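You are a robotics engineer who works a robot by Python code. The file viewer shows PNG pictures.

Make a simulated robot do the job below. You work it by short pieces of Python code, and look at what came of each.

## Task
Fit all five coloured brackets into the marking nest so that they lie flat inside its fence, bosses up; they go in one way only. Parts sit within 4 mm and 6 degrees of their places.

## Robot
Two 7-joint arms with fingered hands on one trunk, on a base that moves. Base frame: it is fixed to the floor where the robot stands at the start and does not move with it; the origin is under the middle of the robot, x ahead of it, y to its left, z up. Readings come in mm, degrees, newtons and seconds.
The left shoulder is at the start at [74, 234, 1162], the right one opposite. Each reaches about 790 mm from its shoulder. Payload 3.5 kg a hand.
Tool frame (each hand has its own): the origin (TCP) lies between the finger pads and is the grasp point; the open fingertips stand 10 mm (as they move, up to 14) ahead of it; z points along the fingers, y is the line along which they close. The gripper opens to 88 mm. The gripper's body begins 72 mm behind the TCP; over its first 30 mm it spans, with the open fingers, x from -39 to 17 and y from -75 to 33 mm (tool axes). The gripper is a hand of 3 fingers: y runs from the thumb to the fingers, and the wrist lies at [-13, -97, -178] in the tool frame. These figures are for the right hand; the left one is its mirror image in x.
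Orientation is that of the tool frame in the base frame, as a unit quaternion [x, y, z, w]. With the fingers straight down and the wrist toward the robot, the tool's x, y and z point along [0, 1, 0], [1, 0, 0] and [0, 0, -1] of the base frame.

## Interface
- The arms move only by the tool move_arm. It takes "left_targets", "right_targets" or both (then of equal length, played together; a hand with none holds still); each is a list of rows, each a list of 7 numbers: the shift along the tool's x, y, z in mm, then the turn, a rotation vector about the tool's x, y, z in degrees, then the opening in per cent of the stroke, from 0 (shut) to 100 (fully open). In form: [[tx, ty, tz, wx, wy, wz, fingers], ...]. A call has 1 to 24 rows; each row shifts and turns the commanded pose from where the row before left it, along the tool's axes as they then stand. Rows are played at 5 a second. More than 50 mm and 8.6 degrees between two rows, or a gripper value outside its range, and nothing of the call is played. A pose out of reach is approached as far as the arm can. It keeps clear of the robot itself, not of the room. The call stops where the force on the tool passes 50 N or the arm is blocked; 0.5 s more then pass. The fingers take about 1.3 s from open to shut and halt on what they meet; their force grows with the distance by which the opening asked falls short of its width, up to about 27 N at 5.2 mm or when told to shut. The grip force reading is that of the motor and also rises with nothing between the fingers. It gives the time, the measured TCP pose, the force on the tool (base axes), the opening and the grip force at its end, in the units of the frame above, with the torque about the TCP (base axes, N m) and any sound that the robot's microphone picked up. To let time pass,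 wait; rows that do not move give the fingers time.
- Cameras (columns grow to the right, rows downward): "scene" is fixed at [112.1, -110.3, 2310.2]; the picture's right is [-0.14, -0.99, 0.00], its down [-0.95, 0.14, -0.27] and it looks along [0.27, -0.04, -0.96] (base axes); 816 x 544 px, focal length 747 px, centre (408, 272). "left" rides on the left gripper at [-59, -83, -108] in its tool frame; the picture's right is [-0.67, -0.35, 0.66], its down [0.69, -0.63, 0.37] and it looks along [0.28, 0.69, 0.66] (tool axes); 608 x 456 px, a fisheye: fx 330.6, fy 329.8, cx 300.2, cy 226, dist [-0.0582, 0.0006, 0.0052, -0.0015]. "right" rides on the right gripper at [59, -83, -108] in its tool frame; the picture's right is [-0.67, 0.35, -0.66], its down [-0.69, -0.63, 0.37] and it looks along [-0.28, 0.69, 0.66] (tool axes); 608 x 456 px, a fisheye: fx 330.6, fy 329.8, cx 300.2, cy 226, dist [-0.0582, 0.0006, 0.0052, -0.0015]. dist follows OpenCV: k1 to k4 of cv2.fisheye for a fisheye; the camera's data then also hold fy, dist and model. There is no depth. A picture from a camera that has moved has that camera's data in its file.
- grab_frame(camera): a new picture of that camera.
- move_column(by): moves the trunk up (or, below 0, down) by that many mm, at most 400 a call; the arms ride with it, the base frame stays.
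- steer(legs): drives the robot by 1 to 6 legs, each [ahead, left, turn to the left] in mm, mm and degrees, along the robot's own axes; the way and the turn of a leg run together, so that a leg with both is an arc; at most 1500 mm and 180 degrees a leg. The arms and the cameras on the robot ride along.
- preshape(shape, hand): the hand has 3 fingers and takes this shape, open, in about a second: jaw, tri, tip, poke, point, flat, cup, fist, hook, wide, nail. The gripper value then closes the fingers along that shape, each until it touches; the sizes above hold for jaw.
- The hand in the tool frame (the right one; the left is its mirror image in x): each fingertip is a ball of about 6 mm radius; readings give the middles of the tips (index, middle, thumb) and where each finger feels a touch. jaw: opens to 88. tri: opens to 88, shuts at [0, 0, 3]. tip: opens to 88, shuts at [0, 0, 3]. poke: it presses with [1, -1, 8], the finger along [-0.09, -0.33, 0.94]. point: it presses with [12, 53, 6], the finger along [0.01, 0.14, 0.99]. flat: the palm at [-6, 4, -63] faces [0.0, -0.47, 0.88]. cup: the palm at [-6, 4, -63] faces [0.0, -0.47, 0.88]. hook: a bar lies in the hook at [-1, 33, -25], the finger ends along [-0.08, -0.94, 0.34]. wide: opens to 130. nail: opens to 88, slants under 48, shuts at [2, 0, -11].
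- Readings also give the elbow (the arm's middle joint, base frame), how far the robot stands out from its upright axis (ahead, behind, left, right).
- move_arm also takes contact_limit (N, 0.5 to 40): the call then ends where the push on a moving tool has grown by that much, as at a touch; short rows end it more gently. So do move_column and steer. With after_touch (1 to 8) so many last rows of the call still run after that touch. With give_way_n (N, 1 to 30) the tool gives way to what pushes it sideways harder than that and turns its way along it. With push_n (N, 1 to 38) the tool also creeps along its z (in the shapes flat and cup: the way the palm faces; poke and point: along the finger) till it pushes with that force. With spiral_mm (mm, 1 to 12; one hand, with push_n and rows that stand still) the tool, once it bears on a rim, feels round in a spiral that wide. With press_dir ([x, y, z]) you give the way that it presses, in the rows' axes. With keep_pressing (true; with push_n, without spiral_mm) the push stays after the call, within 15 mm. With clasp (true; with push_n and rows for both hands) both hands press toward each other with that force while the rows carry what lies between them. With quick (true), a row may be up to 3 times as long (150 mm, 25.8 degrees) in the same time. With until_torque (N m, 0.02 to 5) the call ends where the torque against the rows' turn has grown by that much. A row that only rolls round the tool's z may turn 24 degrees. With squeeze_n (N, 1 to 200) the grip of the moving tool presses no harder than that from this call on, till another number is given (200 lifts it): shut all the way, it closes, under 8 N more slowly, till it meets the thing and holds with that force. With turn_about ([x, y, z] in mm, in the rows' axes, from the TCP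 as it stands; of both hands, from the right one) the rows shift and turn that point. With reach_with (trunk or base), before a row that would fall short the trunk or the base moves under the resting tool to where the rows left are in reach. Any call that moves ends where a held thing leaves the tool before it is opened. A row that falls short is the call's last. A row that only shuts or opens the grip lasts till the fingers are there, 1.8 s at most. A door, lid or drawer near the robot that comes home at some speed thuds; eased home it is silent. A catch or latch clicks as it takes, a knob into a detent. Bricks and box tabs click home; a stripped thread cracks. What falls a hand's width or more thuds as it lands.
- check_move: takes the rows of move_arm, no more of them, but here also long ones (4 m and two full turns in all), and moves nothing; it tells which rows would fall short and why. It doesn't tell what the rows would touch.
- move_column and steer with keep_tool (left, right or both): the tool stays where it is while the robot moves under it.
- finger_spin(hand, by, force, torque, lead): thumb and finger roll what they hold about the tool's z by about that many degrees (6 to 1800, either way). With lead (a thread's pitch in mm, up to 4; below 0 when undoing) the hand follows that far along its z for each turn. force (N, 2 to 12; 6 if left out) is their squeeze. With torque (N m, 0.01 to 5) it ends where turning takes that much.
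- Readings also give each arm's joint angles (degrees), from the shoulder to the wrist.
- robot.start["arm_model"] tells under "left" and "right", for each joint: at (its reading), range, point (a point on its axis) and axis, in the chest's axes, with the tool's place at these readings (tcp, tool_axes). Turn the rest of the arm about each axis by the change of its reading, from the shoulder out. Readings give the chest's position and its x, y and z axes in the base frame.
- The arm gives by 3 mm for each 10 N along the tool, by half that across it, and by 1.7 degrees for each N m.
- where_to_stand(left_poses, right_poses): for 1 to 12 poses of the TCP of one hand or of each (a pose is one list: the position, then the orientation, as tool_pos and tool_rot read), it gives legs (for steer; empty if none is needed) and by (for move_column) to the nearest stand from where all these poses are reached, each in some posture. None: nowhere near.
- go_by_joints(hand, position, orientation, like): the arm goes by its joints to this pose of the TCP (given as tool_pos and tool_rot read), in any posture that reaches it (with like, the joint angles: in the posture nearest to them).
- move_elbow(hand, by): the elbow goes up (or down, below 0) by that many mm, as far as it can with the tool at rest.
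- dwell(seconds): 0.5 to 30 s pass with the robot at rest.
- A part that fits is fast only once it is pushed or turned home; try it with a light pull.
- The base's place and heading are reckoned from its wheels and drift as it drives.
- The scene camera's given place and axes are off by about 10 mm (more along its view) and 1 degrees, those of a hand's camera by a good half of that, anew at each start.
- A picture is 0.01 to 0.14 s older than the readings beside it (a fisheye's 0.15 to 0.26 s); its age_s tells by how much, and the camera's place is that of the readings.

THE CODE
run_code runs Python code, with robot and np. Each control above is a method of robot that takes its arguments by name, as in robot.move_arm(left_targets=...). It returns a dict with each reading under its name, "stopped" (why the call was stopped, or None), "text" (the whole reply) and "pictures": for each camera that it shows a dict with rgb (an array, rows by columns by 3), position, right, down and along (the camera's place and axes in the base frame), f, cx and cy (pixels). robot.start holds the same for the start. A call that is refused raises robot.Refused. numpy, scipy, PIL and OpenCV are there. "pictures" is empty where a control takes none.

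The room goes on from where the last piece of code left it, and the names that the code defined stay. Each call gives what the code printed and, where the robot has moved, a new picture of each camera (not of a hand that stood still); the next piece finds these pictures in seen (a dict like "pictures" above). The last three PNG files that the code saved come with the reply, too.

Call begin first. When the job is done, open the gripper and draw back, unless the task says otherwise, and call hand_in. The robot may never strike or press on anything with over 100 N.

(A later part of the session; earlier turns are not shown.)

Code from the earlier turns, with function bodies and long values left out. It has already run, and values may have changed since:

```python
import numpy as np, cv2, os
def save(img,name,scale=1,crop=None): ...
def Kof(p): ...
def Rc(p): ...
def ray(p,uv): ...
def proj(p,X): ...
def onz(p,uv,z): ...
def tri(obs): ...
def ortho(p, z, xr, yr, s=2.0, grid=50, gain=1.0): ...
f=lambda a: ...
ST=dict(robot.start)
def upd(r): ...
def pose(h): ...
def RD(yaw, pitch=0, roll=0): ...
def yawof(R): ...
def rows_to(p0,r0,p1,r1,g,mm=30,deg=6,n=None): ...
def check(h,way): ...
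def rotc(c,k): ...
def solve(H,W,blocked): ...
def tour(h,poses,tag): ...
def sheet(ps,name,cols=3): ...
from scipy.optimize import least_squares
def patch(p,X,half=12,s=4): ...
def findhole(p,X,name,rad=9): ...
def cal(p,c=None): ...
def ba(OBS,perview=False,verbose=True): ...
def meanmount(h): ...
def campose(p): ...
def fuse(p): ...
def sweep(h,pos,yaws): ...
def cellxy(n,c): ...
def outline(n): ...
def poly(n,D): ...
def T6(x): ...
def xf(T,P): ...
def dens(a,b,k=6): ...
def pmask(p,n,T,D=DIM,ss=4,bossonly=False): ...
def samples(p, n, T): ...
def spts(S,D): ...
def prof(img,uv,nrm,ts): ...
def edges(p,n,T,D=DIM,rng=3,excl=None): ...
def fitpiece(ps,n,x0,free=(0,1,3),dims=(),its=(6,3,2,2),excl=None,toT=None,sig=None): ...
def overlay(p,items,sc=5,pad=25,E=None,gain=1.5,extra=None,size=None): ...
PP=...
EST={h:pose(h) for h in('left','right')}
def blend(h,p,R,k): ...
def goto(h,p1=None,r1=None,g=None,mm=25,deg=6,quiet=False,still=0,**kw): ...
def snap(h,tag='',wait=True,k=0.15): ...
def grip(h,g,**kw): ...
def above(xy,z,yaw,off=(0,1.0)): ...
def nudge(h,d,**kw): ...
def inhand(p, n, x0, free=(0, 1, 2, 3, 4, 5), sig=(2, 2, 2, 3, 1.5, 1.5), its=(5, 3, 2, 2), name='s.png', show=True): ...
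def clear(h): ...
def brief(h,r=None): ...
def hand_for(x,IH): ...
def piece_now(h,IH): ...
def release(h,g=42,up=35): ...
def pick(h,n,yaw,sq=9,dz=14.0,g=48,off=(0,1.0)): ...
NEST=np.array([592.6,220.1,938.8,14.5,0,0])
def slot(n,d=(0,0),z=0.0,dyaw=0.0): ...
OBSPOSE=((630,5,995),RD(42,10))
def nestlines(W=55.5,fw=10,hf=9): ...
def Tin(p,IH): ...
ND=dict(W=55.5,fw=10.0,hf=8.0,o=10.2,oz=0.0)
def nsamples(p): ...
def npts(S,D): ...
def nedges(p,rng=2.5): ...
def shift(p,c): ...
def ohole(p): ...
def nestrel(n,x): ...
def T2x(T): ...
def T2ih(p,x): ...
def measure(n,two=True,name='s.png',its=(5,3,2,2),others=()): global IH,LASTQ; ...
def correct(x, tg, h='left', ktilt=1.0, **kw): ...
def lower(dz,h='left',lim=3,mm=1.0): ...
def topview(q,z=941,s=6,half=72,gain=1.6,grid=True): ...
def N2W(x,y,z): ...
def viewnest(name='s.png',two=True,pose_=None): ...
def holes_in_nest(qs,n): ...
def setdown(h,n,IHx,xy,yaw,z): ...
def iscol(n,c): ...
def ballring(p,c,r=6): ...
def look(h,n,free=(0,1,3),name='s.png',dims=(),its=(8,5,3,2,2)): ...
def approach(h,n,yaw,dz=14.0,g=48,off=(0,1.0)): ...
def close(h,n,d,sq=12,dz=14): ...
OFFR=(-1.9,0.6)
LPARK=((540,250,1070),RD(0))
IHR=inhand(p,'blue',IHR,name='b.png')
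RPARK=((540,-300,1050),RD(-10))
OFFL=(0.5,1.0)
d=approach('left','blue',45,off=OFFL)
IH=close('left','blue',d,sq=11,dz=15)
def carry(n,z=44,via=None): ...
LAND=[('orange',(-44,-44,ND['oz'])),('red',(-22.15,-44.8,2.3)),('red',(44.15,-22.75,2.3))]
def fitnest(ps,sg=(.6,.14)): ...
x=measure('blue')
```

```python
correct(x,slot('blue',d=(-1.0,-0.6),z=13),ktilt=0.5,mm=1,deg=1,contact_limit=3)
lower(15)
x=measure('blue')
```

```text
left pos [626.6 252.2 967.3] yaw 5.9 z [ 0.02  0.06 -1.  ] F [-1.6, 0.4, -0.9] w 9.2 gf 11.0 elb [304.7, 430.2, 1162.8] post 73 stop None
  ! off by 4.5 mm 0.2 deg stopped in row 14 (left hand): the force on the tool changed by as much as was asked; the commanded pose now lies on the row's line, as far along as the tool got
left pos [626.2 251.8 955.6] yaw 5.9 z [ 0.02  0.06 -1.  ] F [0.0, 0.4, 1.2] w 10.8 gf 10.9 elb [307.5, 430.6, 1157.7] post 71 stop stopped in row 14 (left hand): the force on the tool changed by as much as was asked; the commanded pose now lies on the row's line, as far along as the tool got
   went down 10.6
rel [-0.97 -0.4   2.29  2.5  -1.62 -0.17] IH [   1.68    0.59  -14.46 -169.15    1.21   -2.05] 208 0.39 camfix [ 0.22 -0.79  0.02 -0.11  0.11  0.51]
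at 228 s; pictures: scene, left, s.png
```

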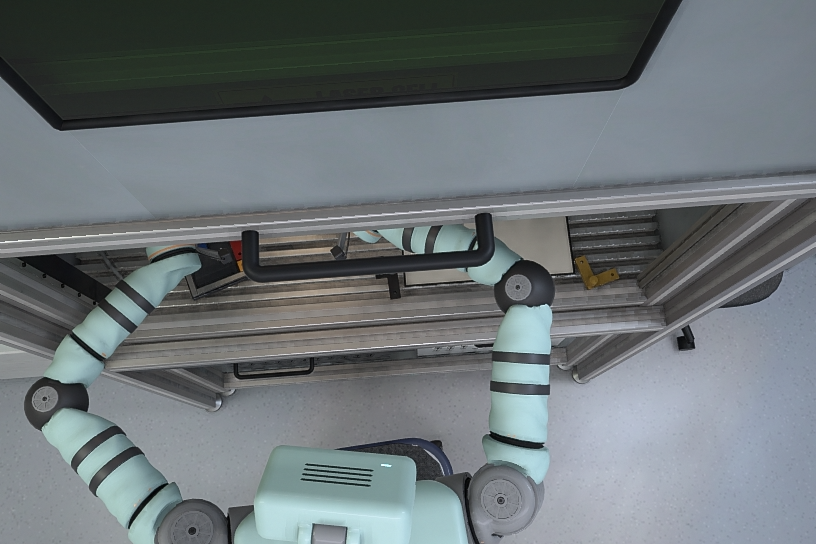

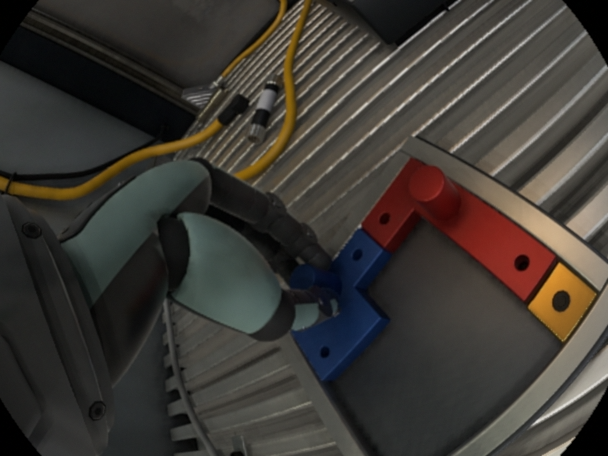

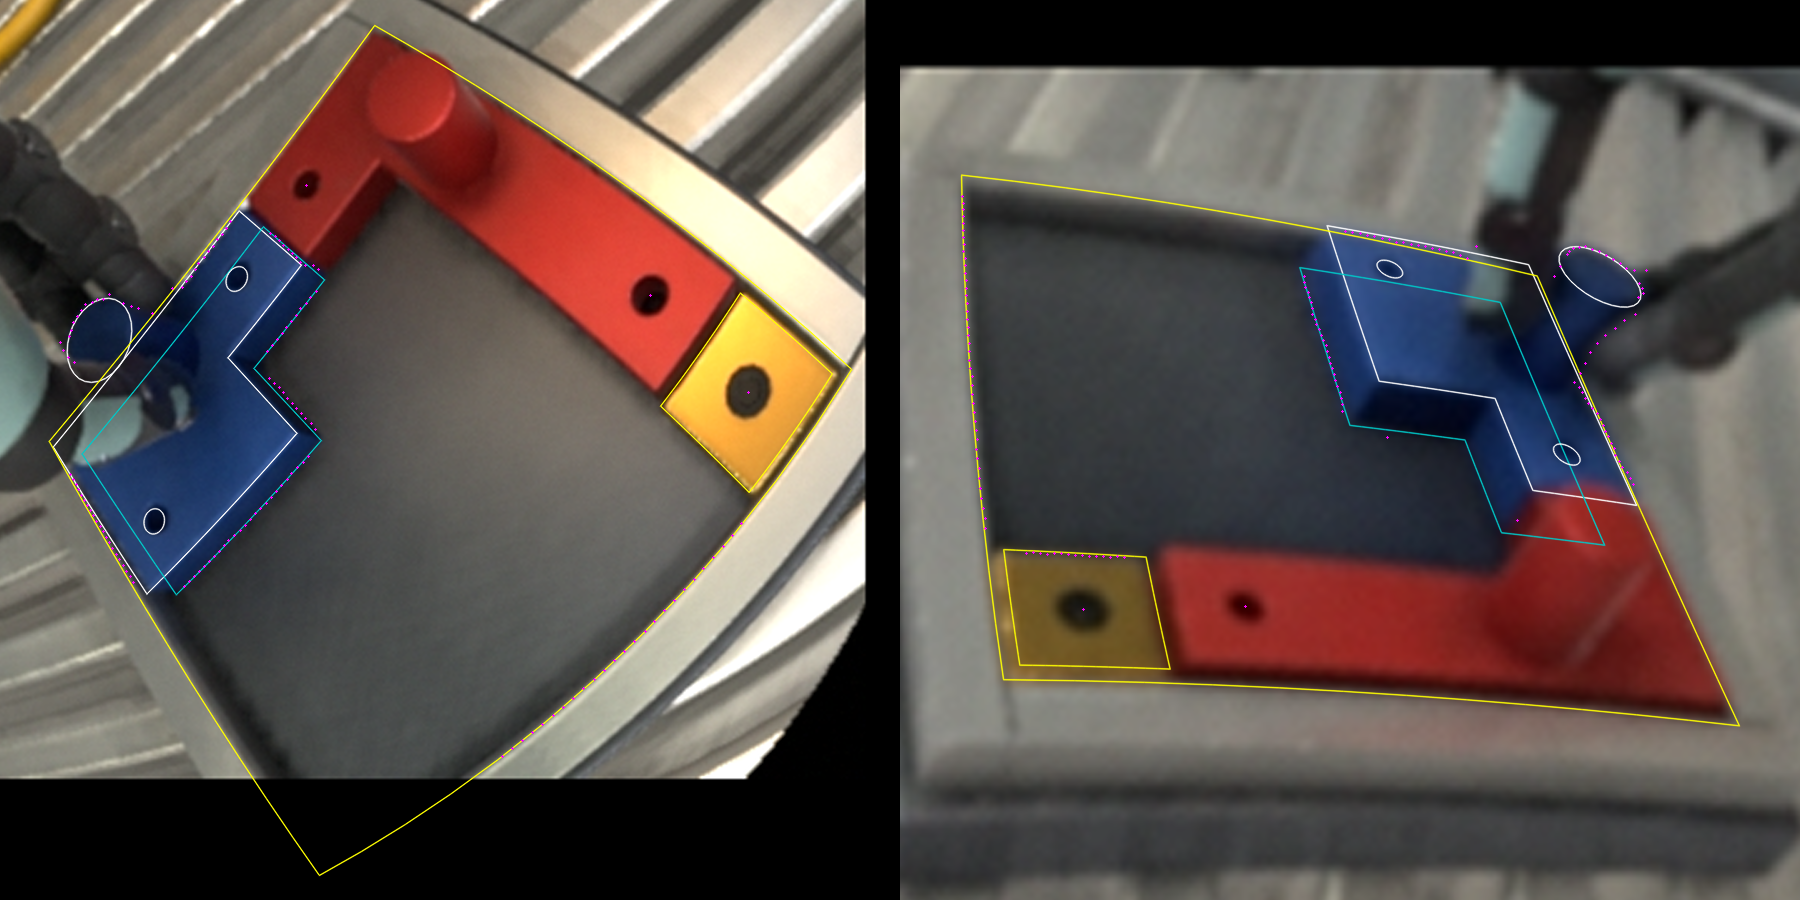

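```python
def slide(dx,dy,dz=0,lim=2.5):
    e0=EST['left']; D=T6(NEST)[1].apply([dx,dy,dz])
    r=goto('left',e0[0]+D,mm=0.4,contact_limit=lim); return r
slide(2.3,1.7)
release('left',g=36,up=45)
VP=(N2W(-5,55,1025),RD(14,-8))
qs=viewnest(pose_=VP)
holes_in_nest(qs,'red');holes_in_nest(qs,'blue')
```

```text
left pos [627.9 253.2 956.4] yaw 5.9 z [ 0.02  0.06 -1.  ] F [-1.2, -0.5, -0.5] w 9.4 gf 10.4 elb [306.6, 431.8, 1157.5] post 70 stop None
left w 17.6 gf 0.0 tips [[-6.5, 14.8, 3.6], [8.5, 15.6, 2.3], [0.3, -15.5, 2.8]] F [0.0, -0.6, -0.1] None {}
left w 30.4 gf 0.1 tips [[-6.7, 21.9, 2.8], [8.4, 21.7, 2.9], [-0.1, -22.2, 3.0]] F [0.5, 0.3, -0.5] None {}
left pos [ 628.9  254.4 1000.6] yaw 5.9 z [ 0.02  0.06 -1.  ] F [1.0, 0.1, -0.6] w 30.5 gf 0.0 elb [304.7, 430.5, 1172.8] post 72 stop None
left pos [ 574.1  273.2 1026.2] yaw 13.9 z [-0.14 -0.03 -0.99] F [0.7, 0.3, -0.3] w 30.6 gf 0.1 elb [280.0, 451.0, 1203.2] post 72 stop None
red (0, 0) 3d offset [-0.1  -0.73 -0.08] [0.1, 0.1]
red (3, 1) offset [ 0.16 -0.79]
blue (1, 0) 3d offset [0.21 0.94 0.82] [0.2, 0.2]
blue (0, 2) 3d offset [0.12 0.84 0.9 ] [0.1, 0.1]
at 235 s; pictures: scene, left, s.png
```

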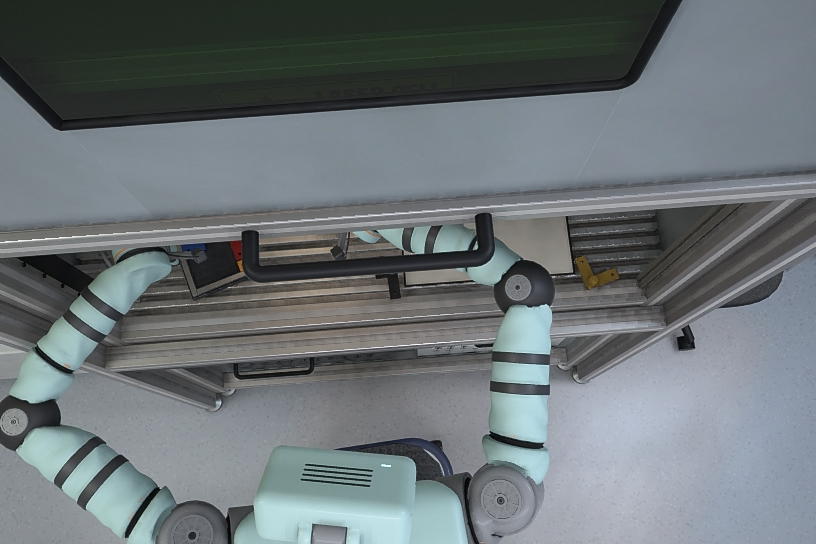

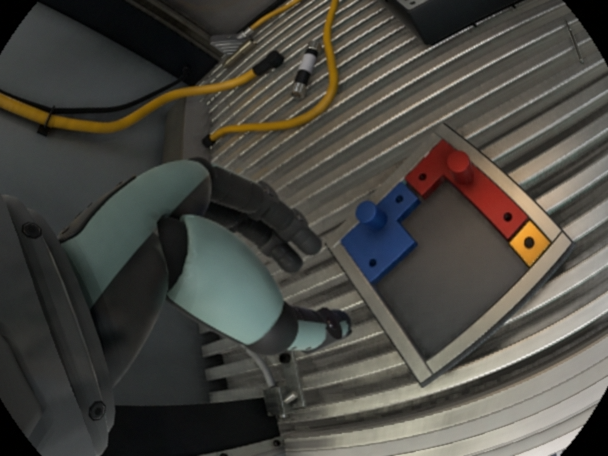

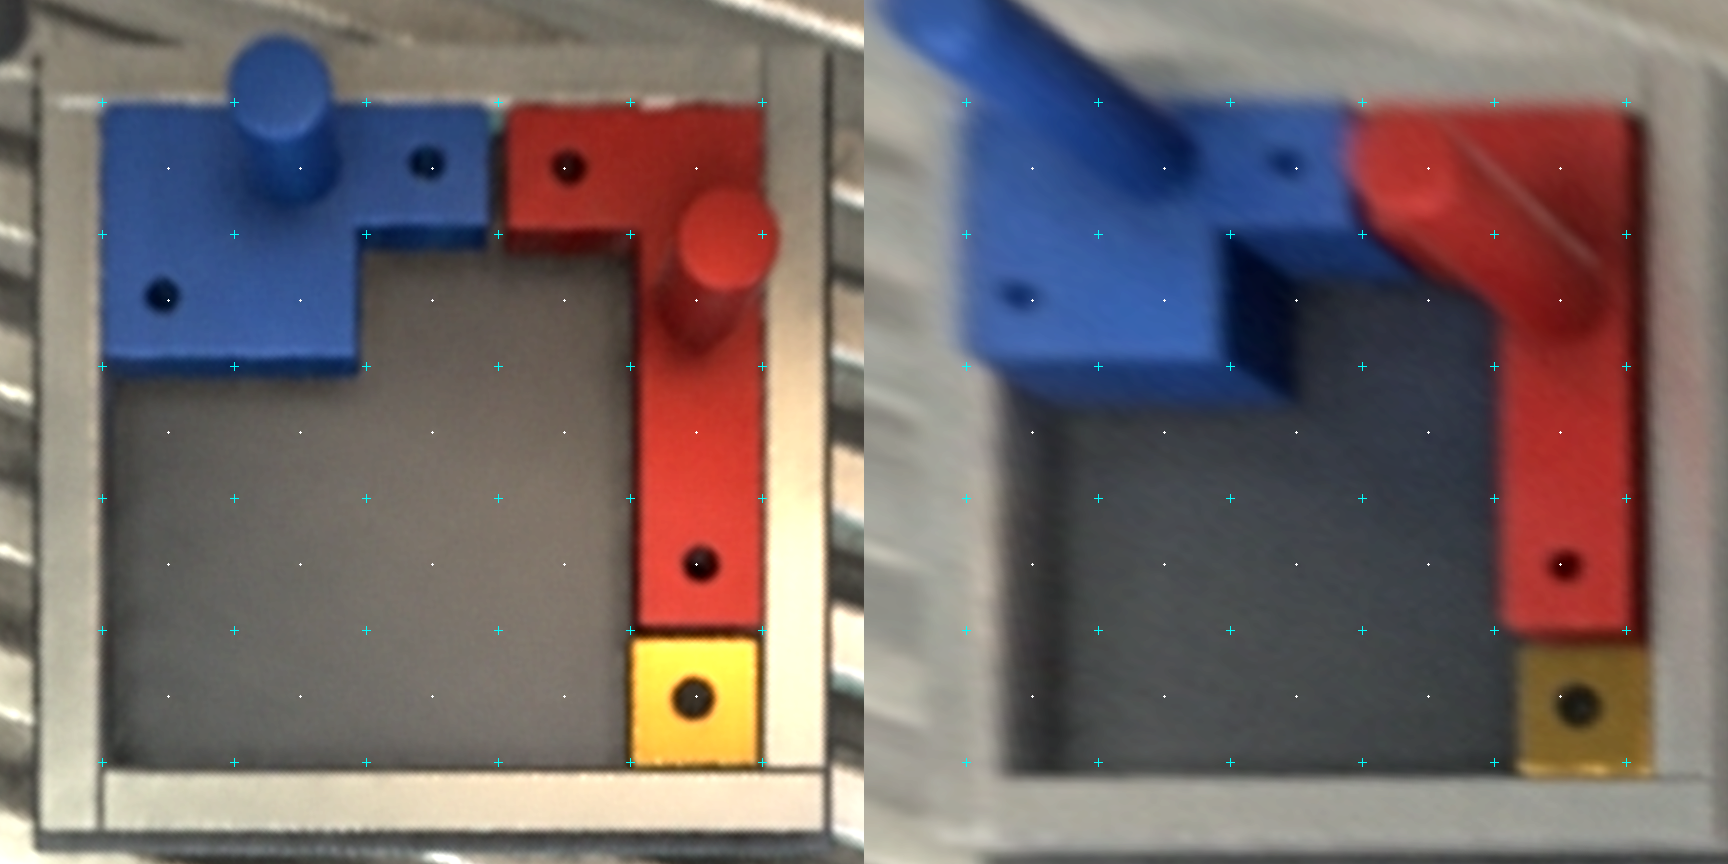

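```python
LAND+=[('blue',(44.7,0.9,2.3)),('blue',(22.6,44.9,2.3))]
goto('right',(580,-120,1040),RD(10))
goto('right',(470,-380,1030),RD(-50),g=48)
goto('right',(435,-465,1010),RD(-55),mm=15)
PP['yellow']=np.array([428,-488,929.3,11.4,0,0])
p,x=look('right','yellow'); PP['yellow'][[0,1,3]]=x[[0,1,3]]; print(ST['right_joint angles'])
```

```text
right pos [ 579.7 -119.9 1040.8] yaw 9.8 z [ 0. -0. -1.] F [0.1, 0.4, 1.5] w 36.6 gf 0.0 elb [313.6, -370.9, 1294.0] post 216 stop None
right pos [ 469.2 -379.7 1029.4] yaw -50.0 z [-0. -0. -1.] F [-0.3, 1.1, 0.2] w 40.9 gf 0.1 elb [181.8, -488.6, 1287.6] post 185 stop None
right pos [ 434.9 -464.7 1010.6] yaw -55.1 z [-0.  0. -1.] F [0.1, -0.3, 0.2] w 40.9 gf 0.1 elb [115.9, -516.2, 1256.8] post 169 stop None
yellow [ 427.3  -487.01  929.3    12.03] 153 0.33 {} in tool [-19.63  13.87  80.79]
[123.1, 106.5, -121.3, 121.9, -144.0, 91.8, -110.2]
at 243 s; pictures: scene, right, s.png
```

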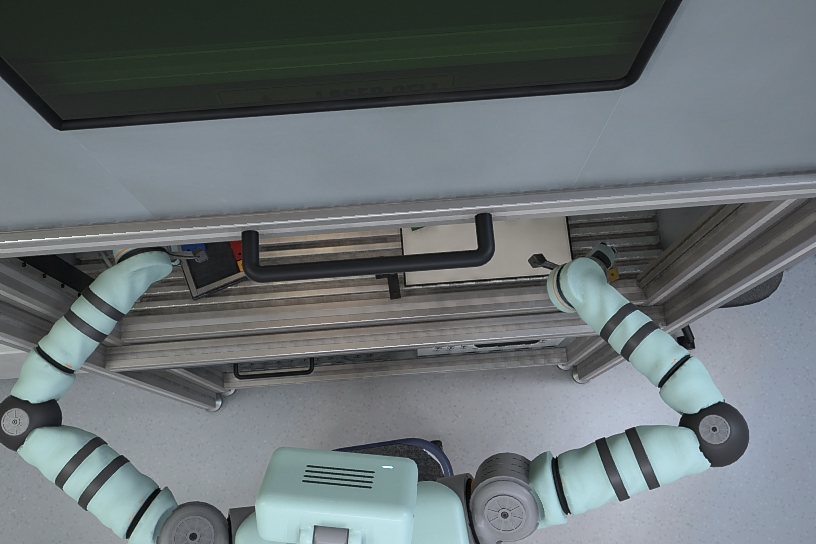

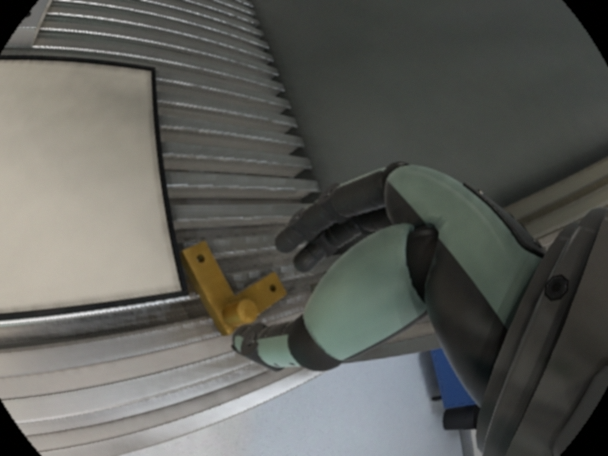

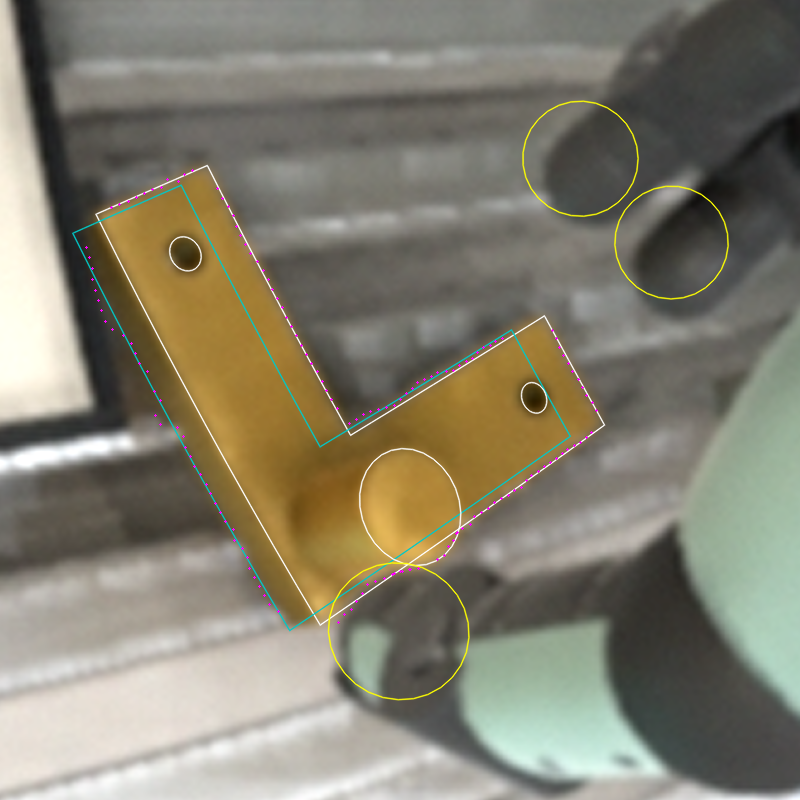

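```python
d=approach('right','yellow',-55,off=OFFR,g=44)
```

```text
right pos [ 427.9 -486.7  972.3] yaw -55.1 z [-0.  0. -1.] F [-0.5, 0.5, -0.1] w 38.9 gf 0.0 elb [111.1, -523.6, 1251.0] post 155 stop None
yellow [ 427.19 -487.9   929.3    12.17] 150 0.32 {} in tool [-1.4   1.45 43.28]
right pos [ 428.5 -487.   942.7] yaw -55.1 z [-0. -0. -1.] F [0.3, 0.0, 0.2] w 38.9 gf 0.1 elb [125.7, -519.0, 1252.4] post 154 stop None
right w 29.5 gf 0.1 tips [[7.1, 20.1, 3.0], [-6.9, 19.7, 3.1], [-0.3, -21.0, 2.7]] F [0.6, 0.6, 0.6] None {}
yellow [ 427.57 -488.06  929.3    12.72] 110 0.34 {} in tool [-1.39  1.1  13.93]
offset [0.51 0.5  0.  ]
at 247 s; pictures: scene, right, s.png, a.png
```

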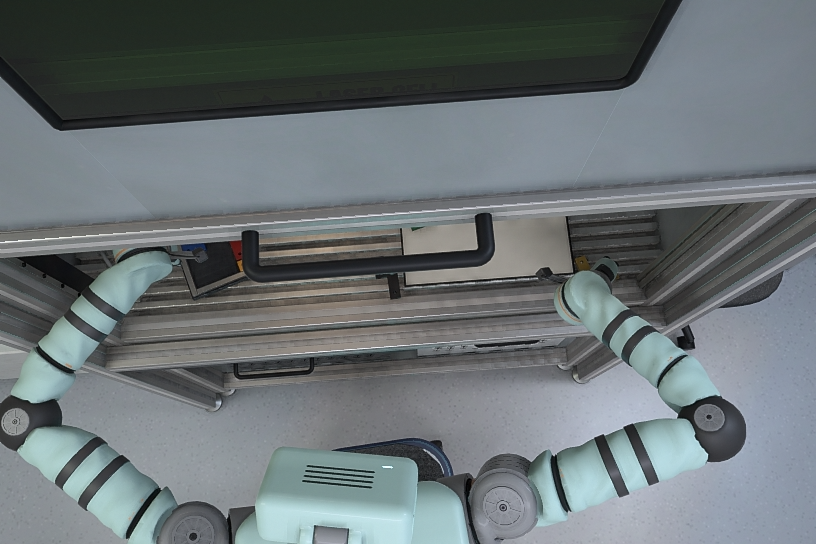

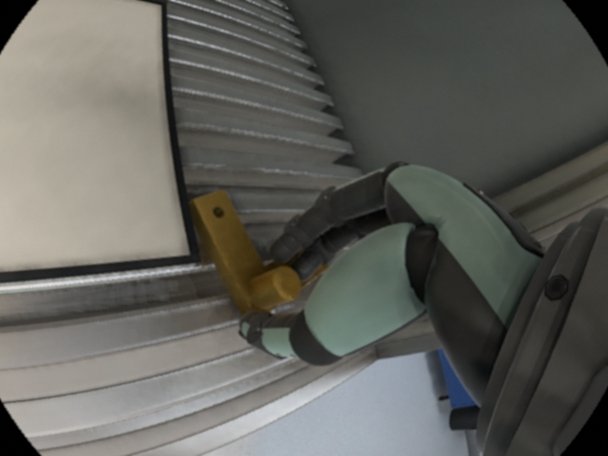

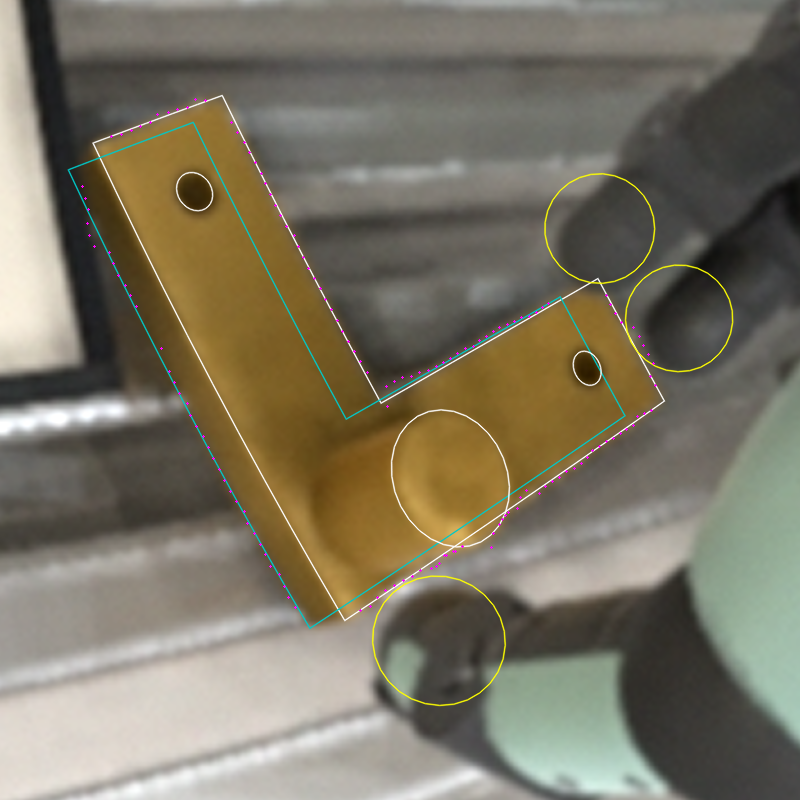

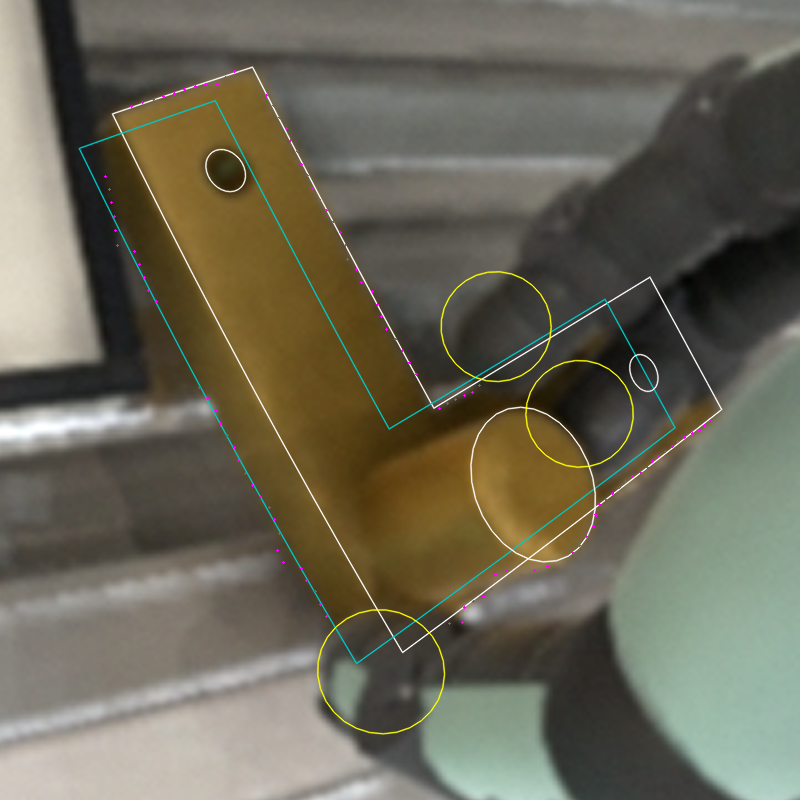

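```python
IHR=close('right','yellow',d,sq=14)
goto('left',*LPARK)
goto('right',EST['right'][0]+[0,0,32],mm=10)
goto('right',*hand_for([500,-380,988,25],IHR),mm=15,deg=4)
p=snap('right'); IHR=inhand(p,'yellow',IHR,name='a.png')
```

```text
right w 19.5 gf 0.1 tips [[7.3, 14.6, 2.8], [-8.1, 15.5, 3.1], [-0.2, -14.5, 2.4]] F [-0.9, 0.4, 0.5] None {}
right w 8.8 gf 13.7 tips [[6.7, 10.2, 3.9], [-8.3, 10.0, 2.8], [0.0, -10.7, 2.6]] F [0.1, -1.0, 0.4] None {'right_touch': [[5.4, 6.4, 3.3], [-5.8, 7.0, 4.0], [0.0, -6.6, 1.5]]}
[[6.7, 10.2, 3.9], [-8.3, 10.0, 2.8], [0.0, -10.7, 2.6]] [[5.3, 6.2, 4.5], [-6.3, 6.8, 3.8], [-0.1, -7.0, 2.2]] 14.0
right pos [ 428.1 -485.2  968.3] yaw -55.1 z [-0.  0. -1.] F [0.5, 0.7, -0.8] w 8.0 gf 14.0 elb [114.2, -520.1, 1251.1] post 156 stop None
[[6.7, 10.2, 3.9], [-8.3, 10.0, 2.8], [0.0, -10.7, 2.6]] [[4.9, 7.5, 3.4], [-5.7, 6.2, 2.6], [-0.8, -7.2, 1.6]]
in hand yellow [  1.18  -3.03 -15.29  62.9    0.77   3.11] 92 0.15
left pos [ 540.   247.6 1071.5] yaw -0.1 z [ 0. -0. -1.] F [0.2, 0.3, -0.4] w 30.6 gf 0.0 elb [250.6, 473.1, 1215.9] post 92 stop None
right pos [ 428.6 -485.5 1000.9] yaw -55.1 z [-0.  0. -1.] F [0.0, -0.6, -1.6] w 8.4 gf 14.3 elb [102.9, -520.1, 1248.8] post 157 stop None
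right pos [ 500.8 -375.1 1004.7] yaw -37.8 z [ 0.05  0.   -1.  ] F [-0.9, 0.0, 0.0] w 7.5 gf 14.2 elb [188.0, -495.7, 1269.1] post 174 stop None
in hand yellow [  1.07  -3.53 -14.99  65.64   3.53   2.37] 88 0.08
at 258 s; pictures: scene, right, left, b.png, a.png
```

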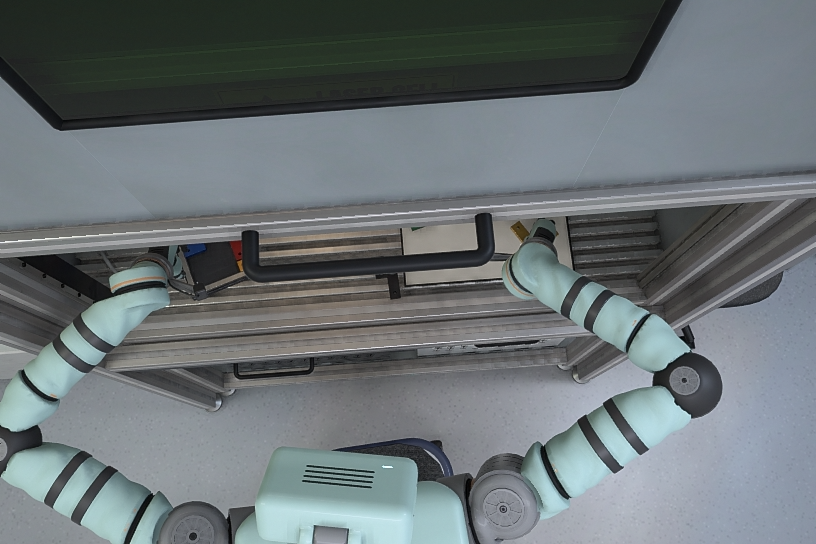

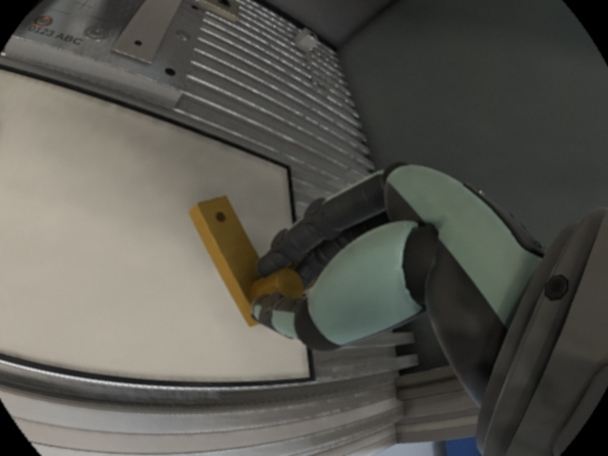

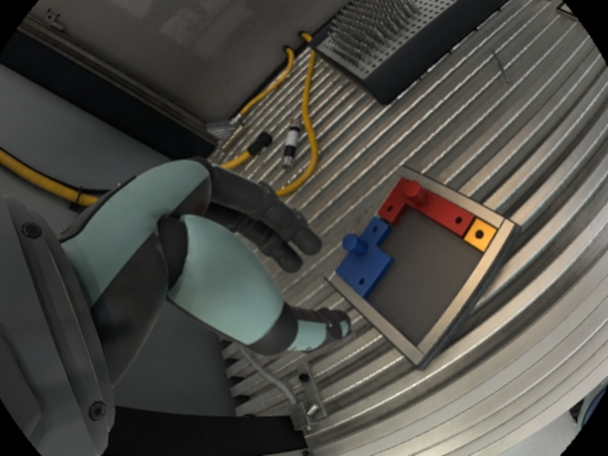

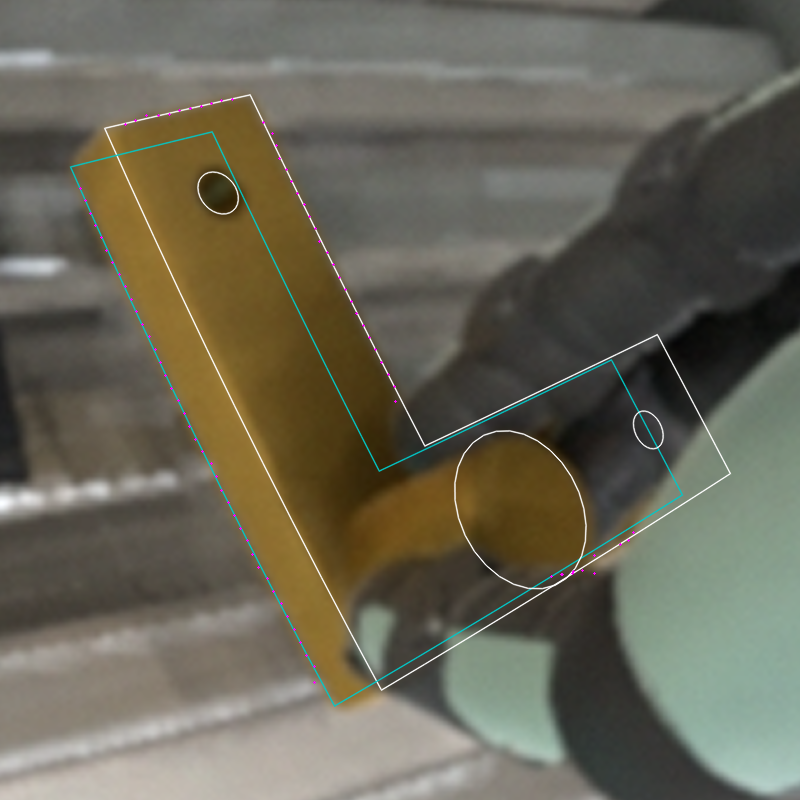

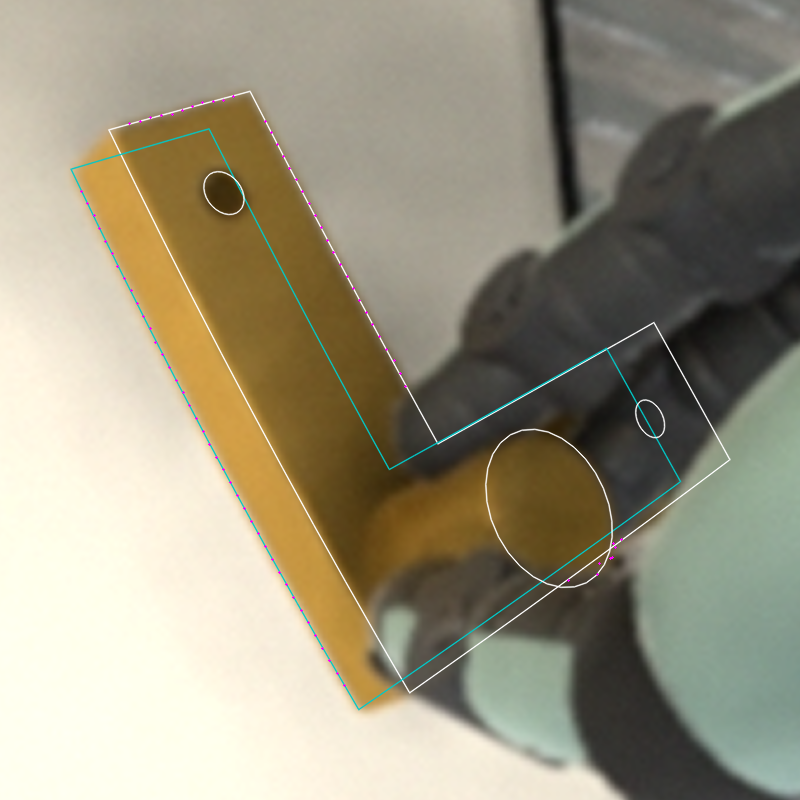

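```python
goto('right',*hand_for([540,-150,988,60],IHR),mm=18,deg=4)
goto('right',*hand_for([540,15,985,90],IHR),mm=18,deg=4)
p=snap('right'); IHR=inhand(p,'yellow',IHR,name='b.png')
setdown('right','yellow',IHR,(540,15),90,929.3)
release('right',g=45,up=50)
goto('right',*RPARK)
goto('left',(542,35,1020),RD(32),g=48)
OFFL=(0.2,1.0)
d=approach('left','yellow',32,off=OFFL)
```

```text
right pos [ 536.6 -146.6 1001.8] yaw -5.5 z [ 0.07  0.01 -1.  ] F [0.4, -0.3, 0.3] w 7.4 gf 13.8 elb [303.1, -391.1, 1282.4] post 200 stop None
right pos [536.   18.7 999.4] yaw 24.4 z [ 0.06  0.04 -1.  ] F [-0.3, -0.2, -1.0] w 8.4 gf 14.2 elb [351.5, -299.1, 1266.2] post 280 stop None
in hand yellow [  0.21  -3.42 -15.36  62.95   2.31   1.17] 94 0.26
right pos [536.9  16.9 950.7] yaw 27.3 z [ 0.04  0.01 -1.  ] F [0.8, -0.1, -0.1] w 7.7 gf 14.3 elb [363.1, -296.6, 1239.2] post 282 stop None
  ! off by 2.8 mm 0.4 deg stopped in row 10 (right hand): the force on the tool changed by as much as was asked; the commanded pose now lies on the row's line, as far along as the tool got
right pos [536.6  18.1 943.2] yaw 27.3 z [ 0.04  0.01 -1.  ] F [0.4, 0.4, -1.2] w 7.7 gf 13.1 elb [362.5, -292.3, 1230.3] post 286 stop stopped in row 10 (right hand): the force on the tool changed by as much as was asked; the commanded pose now lies on the row's line, as far along as the tool got
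   went down 7.4
set at [539.86  14.84 927.87  90.05]
right w 19.2 gf 0.0 tips [[6.5, 14.3, 2.5], [-8.3, 16.9, 4.2], [-0.6, -15.4, 2.2]] F [0.3, 0.2, 0.1] None {}
right w 38.2 gf 0.0 tips [[7.6, 26.2, 2.7], [-6.7, 26.1, 4.7], [-0.9, -25.9, 2.3]] F [0.4, 0.1, 0.1] None {}
right pos [536.2  16.7 992.8] yaw 27.4 z [ 0.04  0.02 -1.  ] F [-0.5, 0.1, -0.8] w 38.5 gf 0.1 elb [352.8, -296.4, 1263.2] post 282 stop None
right pos [ 541.  -301.3 1049.3] yaw -10.0 z [ 0.  0. -1.] F [0.4, -0.8, 0.8] w 38.5 gf 0.0 elb [215.3, -473.8, 1278.5] post 175 stop None
left pos [ 541.7   35.9 1019.5] yaw 31.8 z [ 0.  0. -1.] F [-0.4, -0.3, 0.3] w 40.0 gf 0.0 elb [364.0, 269.8, 1240.2] post 162 stop None
left pos [538.3  13.1 971.7] yaw 31.8 z [ 0.  0. -1.] F [-0.4, -0.1, -0.4] w 40.0 gf 0.0 elb [374.4, 247.3, 1209.6] post 177 stop None
yellow [540.35  16.42 929.3   89.14] 129 0.19 {} in tool [ 1.34  3.29 41.54]
left pos [539.9  14.9 942.2] yaw 31.8 z [ 0.  0. -1.] F [-0.2, -0.3, -0.2] w 40.0 gf 0.1 elb [375.1, 245.3, 1192.7] post 179 stop None
left w 26.7 gf 0.0 tips [[-6.9, 19.1, 3.5], [9.1, 18.9, 3.5], [0.4, -16.7, 2.5]] F [0.5, -0.1, -1.9] None {}
yellow [540.32  16.21 929.3   88.81] 85 0.16 {} in tool [ 0.41  1.13 12.69]
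offset [0.21 0.13 0.  ]
at 284 s; pictures: scene, right, left, b.png, s.png, a.png
```

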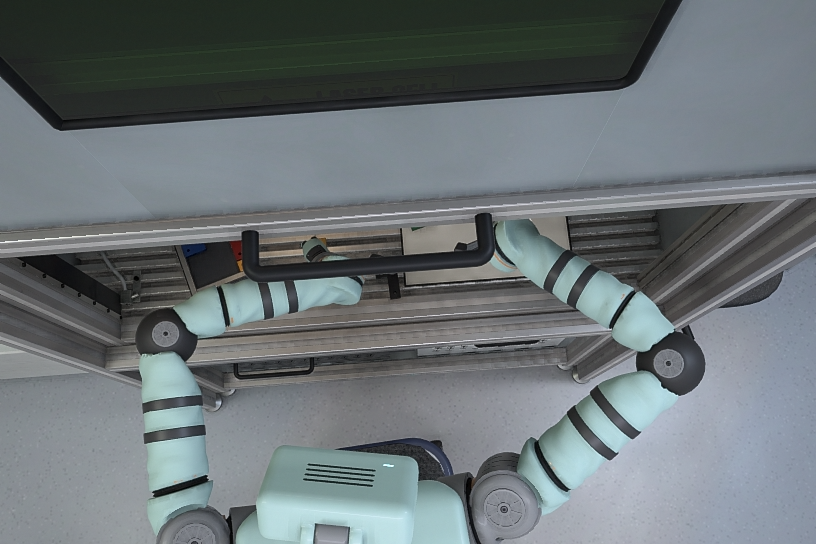

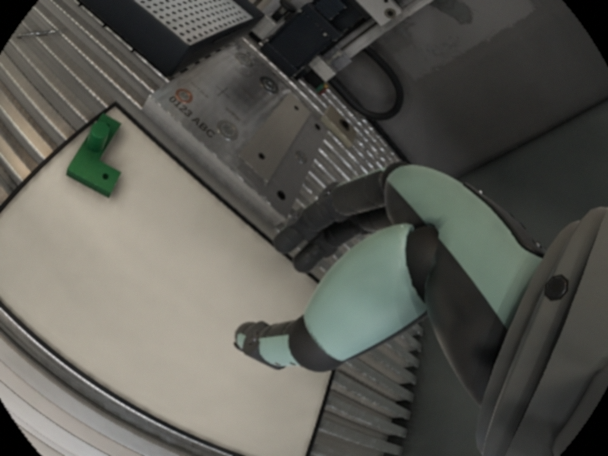

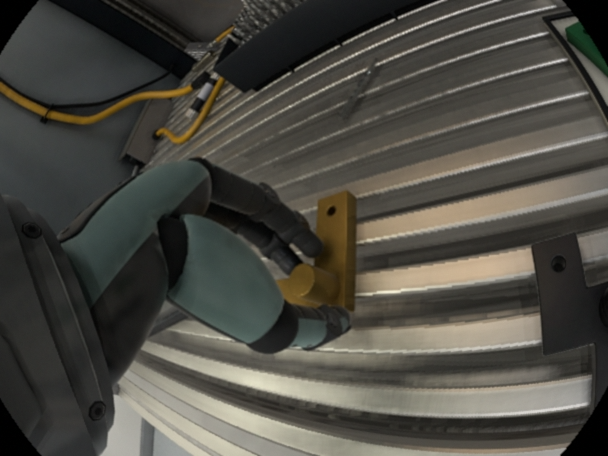

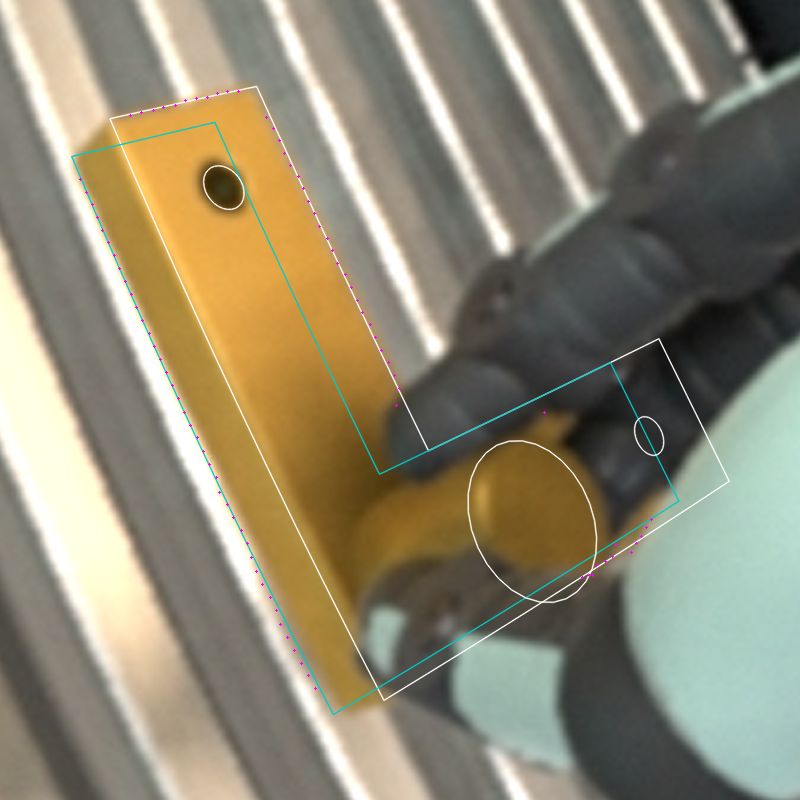

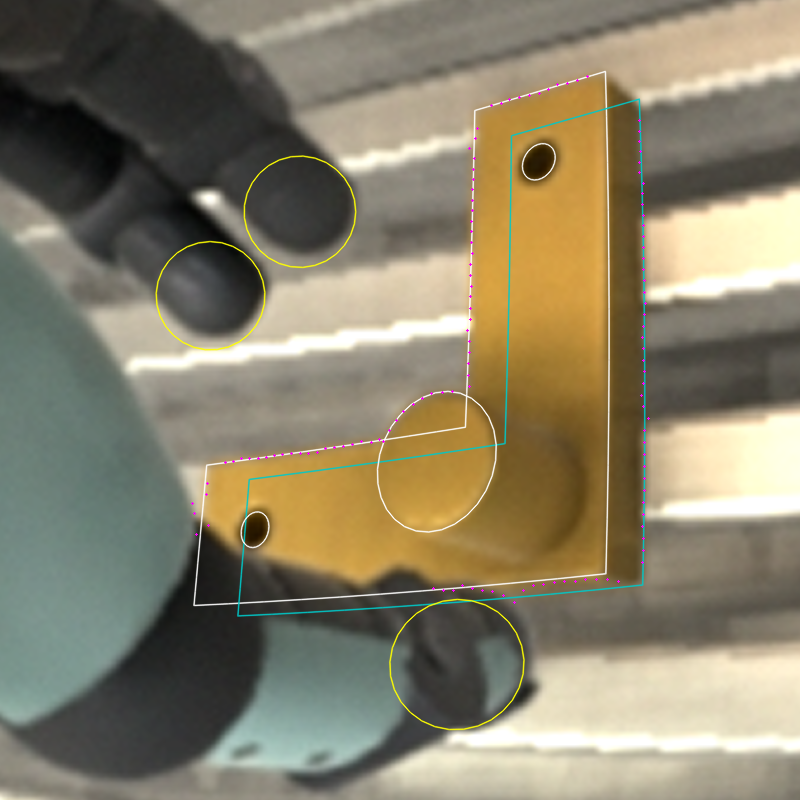

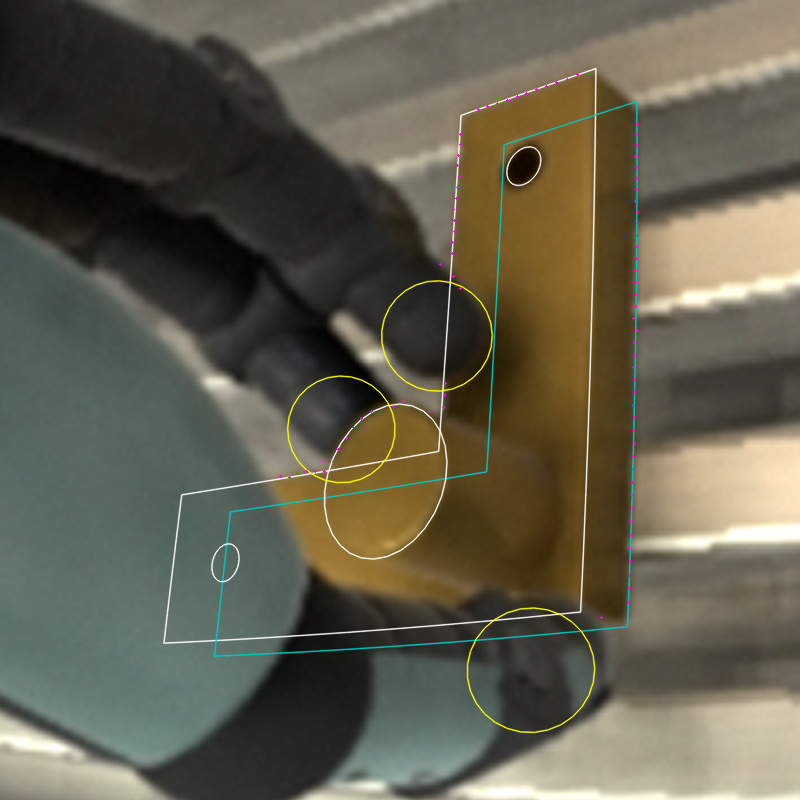

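```python
IH=close('left','yellow',d,sq=12,dz=13)
carry('yellow',z=40)
goto('right',(600,-100,1040),RD(25,5))
OBS2=((640,-35,992),RD(44,13))
goto('right',*OBS2,mm=15,deg=5)
x=measure('yellow',its=(8,5,3,2,2))
```

```text
left w 19.3 gf 0.0 tips [[-6.5, 16.1, 3.6], [7.6, 14.6, 2.8], [0.0, -15.0, 2.8]] F [-0.5, 0.2, -0.3] None {}
left w 11.4 gf 5.1 tips [[-6.8, 7.8, 3.3], [8.8, 9.6, 3.4], [-0.3, -15.0, 2.1]] F [0.0, 0.2, 0.2] None {'left_touch': [[-3.6, 3.4, 2.4], [5.6, 6.7, 3.5], [1.2, -9.8, 2.5]]}
[[-6.8, 7.8, 3.3], [7.2, 9.4, 3.0], [-0.2, -11.6, 1.7]] [[-4.2, 4.9, 3.4], [4.4, 6.9, 2.9], [0.1, -8.5, 2.3]] 8.8
left pos [539.7  16.4 968.8] yaw 31.8 z [ 0.  0. -1.] F [0.0, 0.8, -0.5] w 10.4 gf 12.3 elb [372.2, 249.2, 1210.8] post 177 stop None
[[-6.8, 7.8, 3.3], [8.1, 10.4, 2.9], [-0.9, -11.5, 1.3]] [[-3.6, 5.3, 3.0], [6.3, 7.4, 2.5], [0.2, -7.0, 1.9]]
in hand yellow [  1.15   1.21 -13.59  57.53   1.34   3.43] 92 0.19
hand yaw at nest 46.71479265683641
left pos [539.7  15.5 991.4] yaw 31.8 z [ 0.  0. -1.] F [-0.9, -0.4, 0.0] w 10.4 gf 12.4 elb [371.4, 250.7, 1222.1] post 175 stop None
left pos [554.1 185.9 990.6] yaw 46.7 z [ 0.01  0.06 -1.  ] F [-0.3, 0.6, 0.1] w 9.2 gf 11.9 elb [341.8, 360.4, 1235.6] post 103 stop None
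right pos [ 600.1 -100.1 1040.3] yaw 24.9 z [ 0.08  0.04 -1.  ] F [-0.5, 0.0, 0.3] w 38.5 gf 0.1 elb [318.0, -375.5, 1272.0] post 210 stop None
right pos [640.2 -34.8 992.3] yaw 43.9 z [ 0.16  0.16 -0.97] F [0.7, 0.3, -0.6] w 38.5 gf 0.0 elb [352.4, -342.8, 1207.5] post 236 stop None
rel [-2.17  0.56 39.3   3.49  0.98 -1.79] IH [  0.47   2.19 -12.82  61.02   2.43   1.63] 168 0.16 camfix [-0.27 -1.47 -0.03 -0.6  -0.03  0.11]
at 298 s; pictures: scene, right, left, b.png, s.png
```

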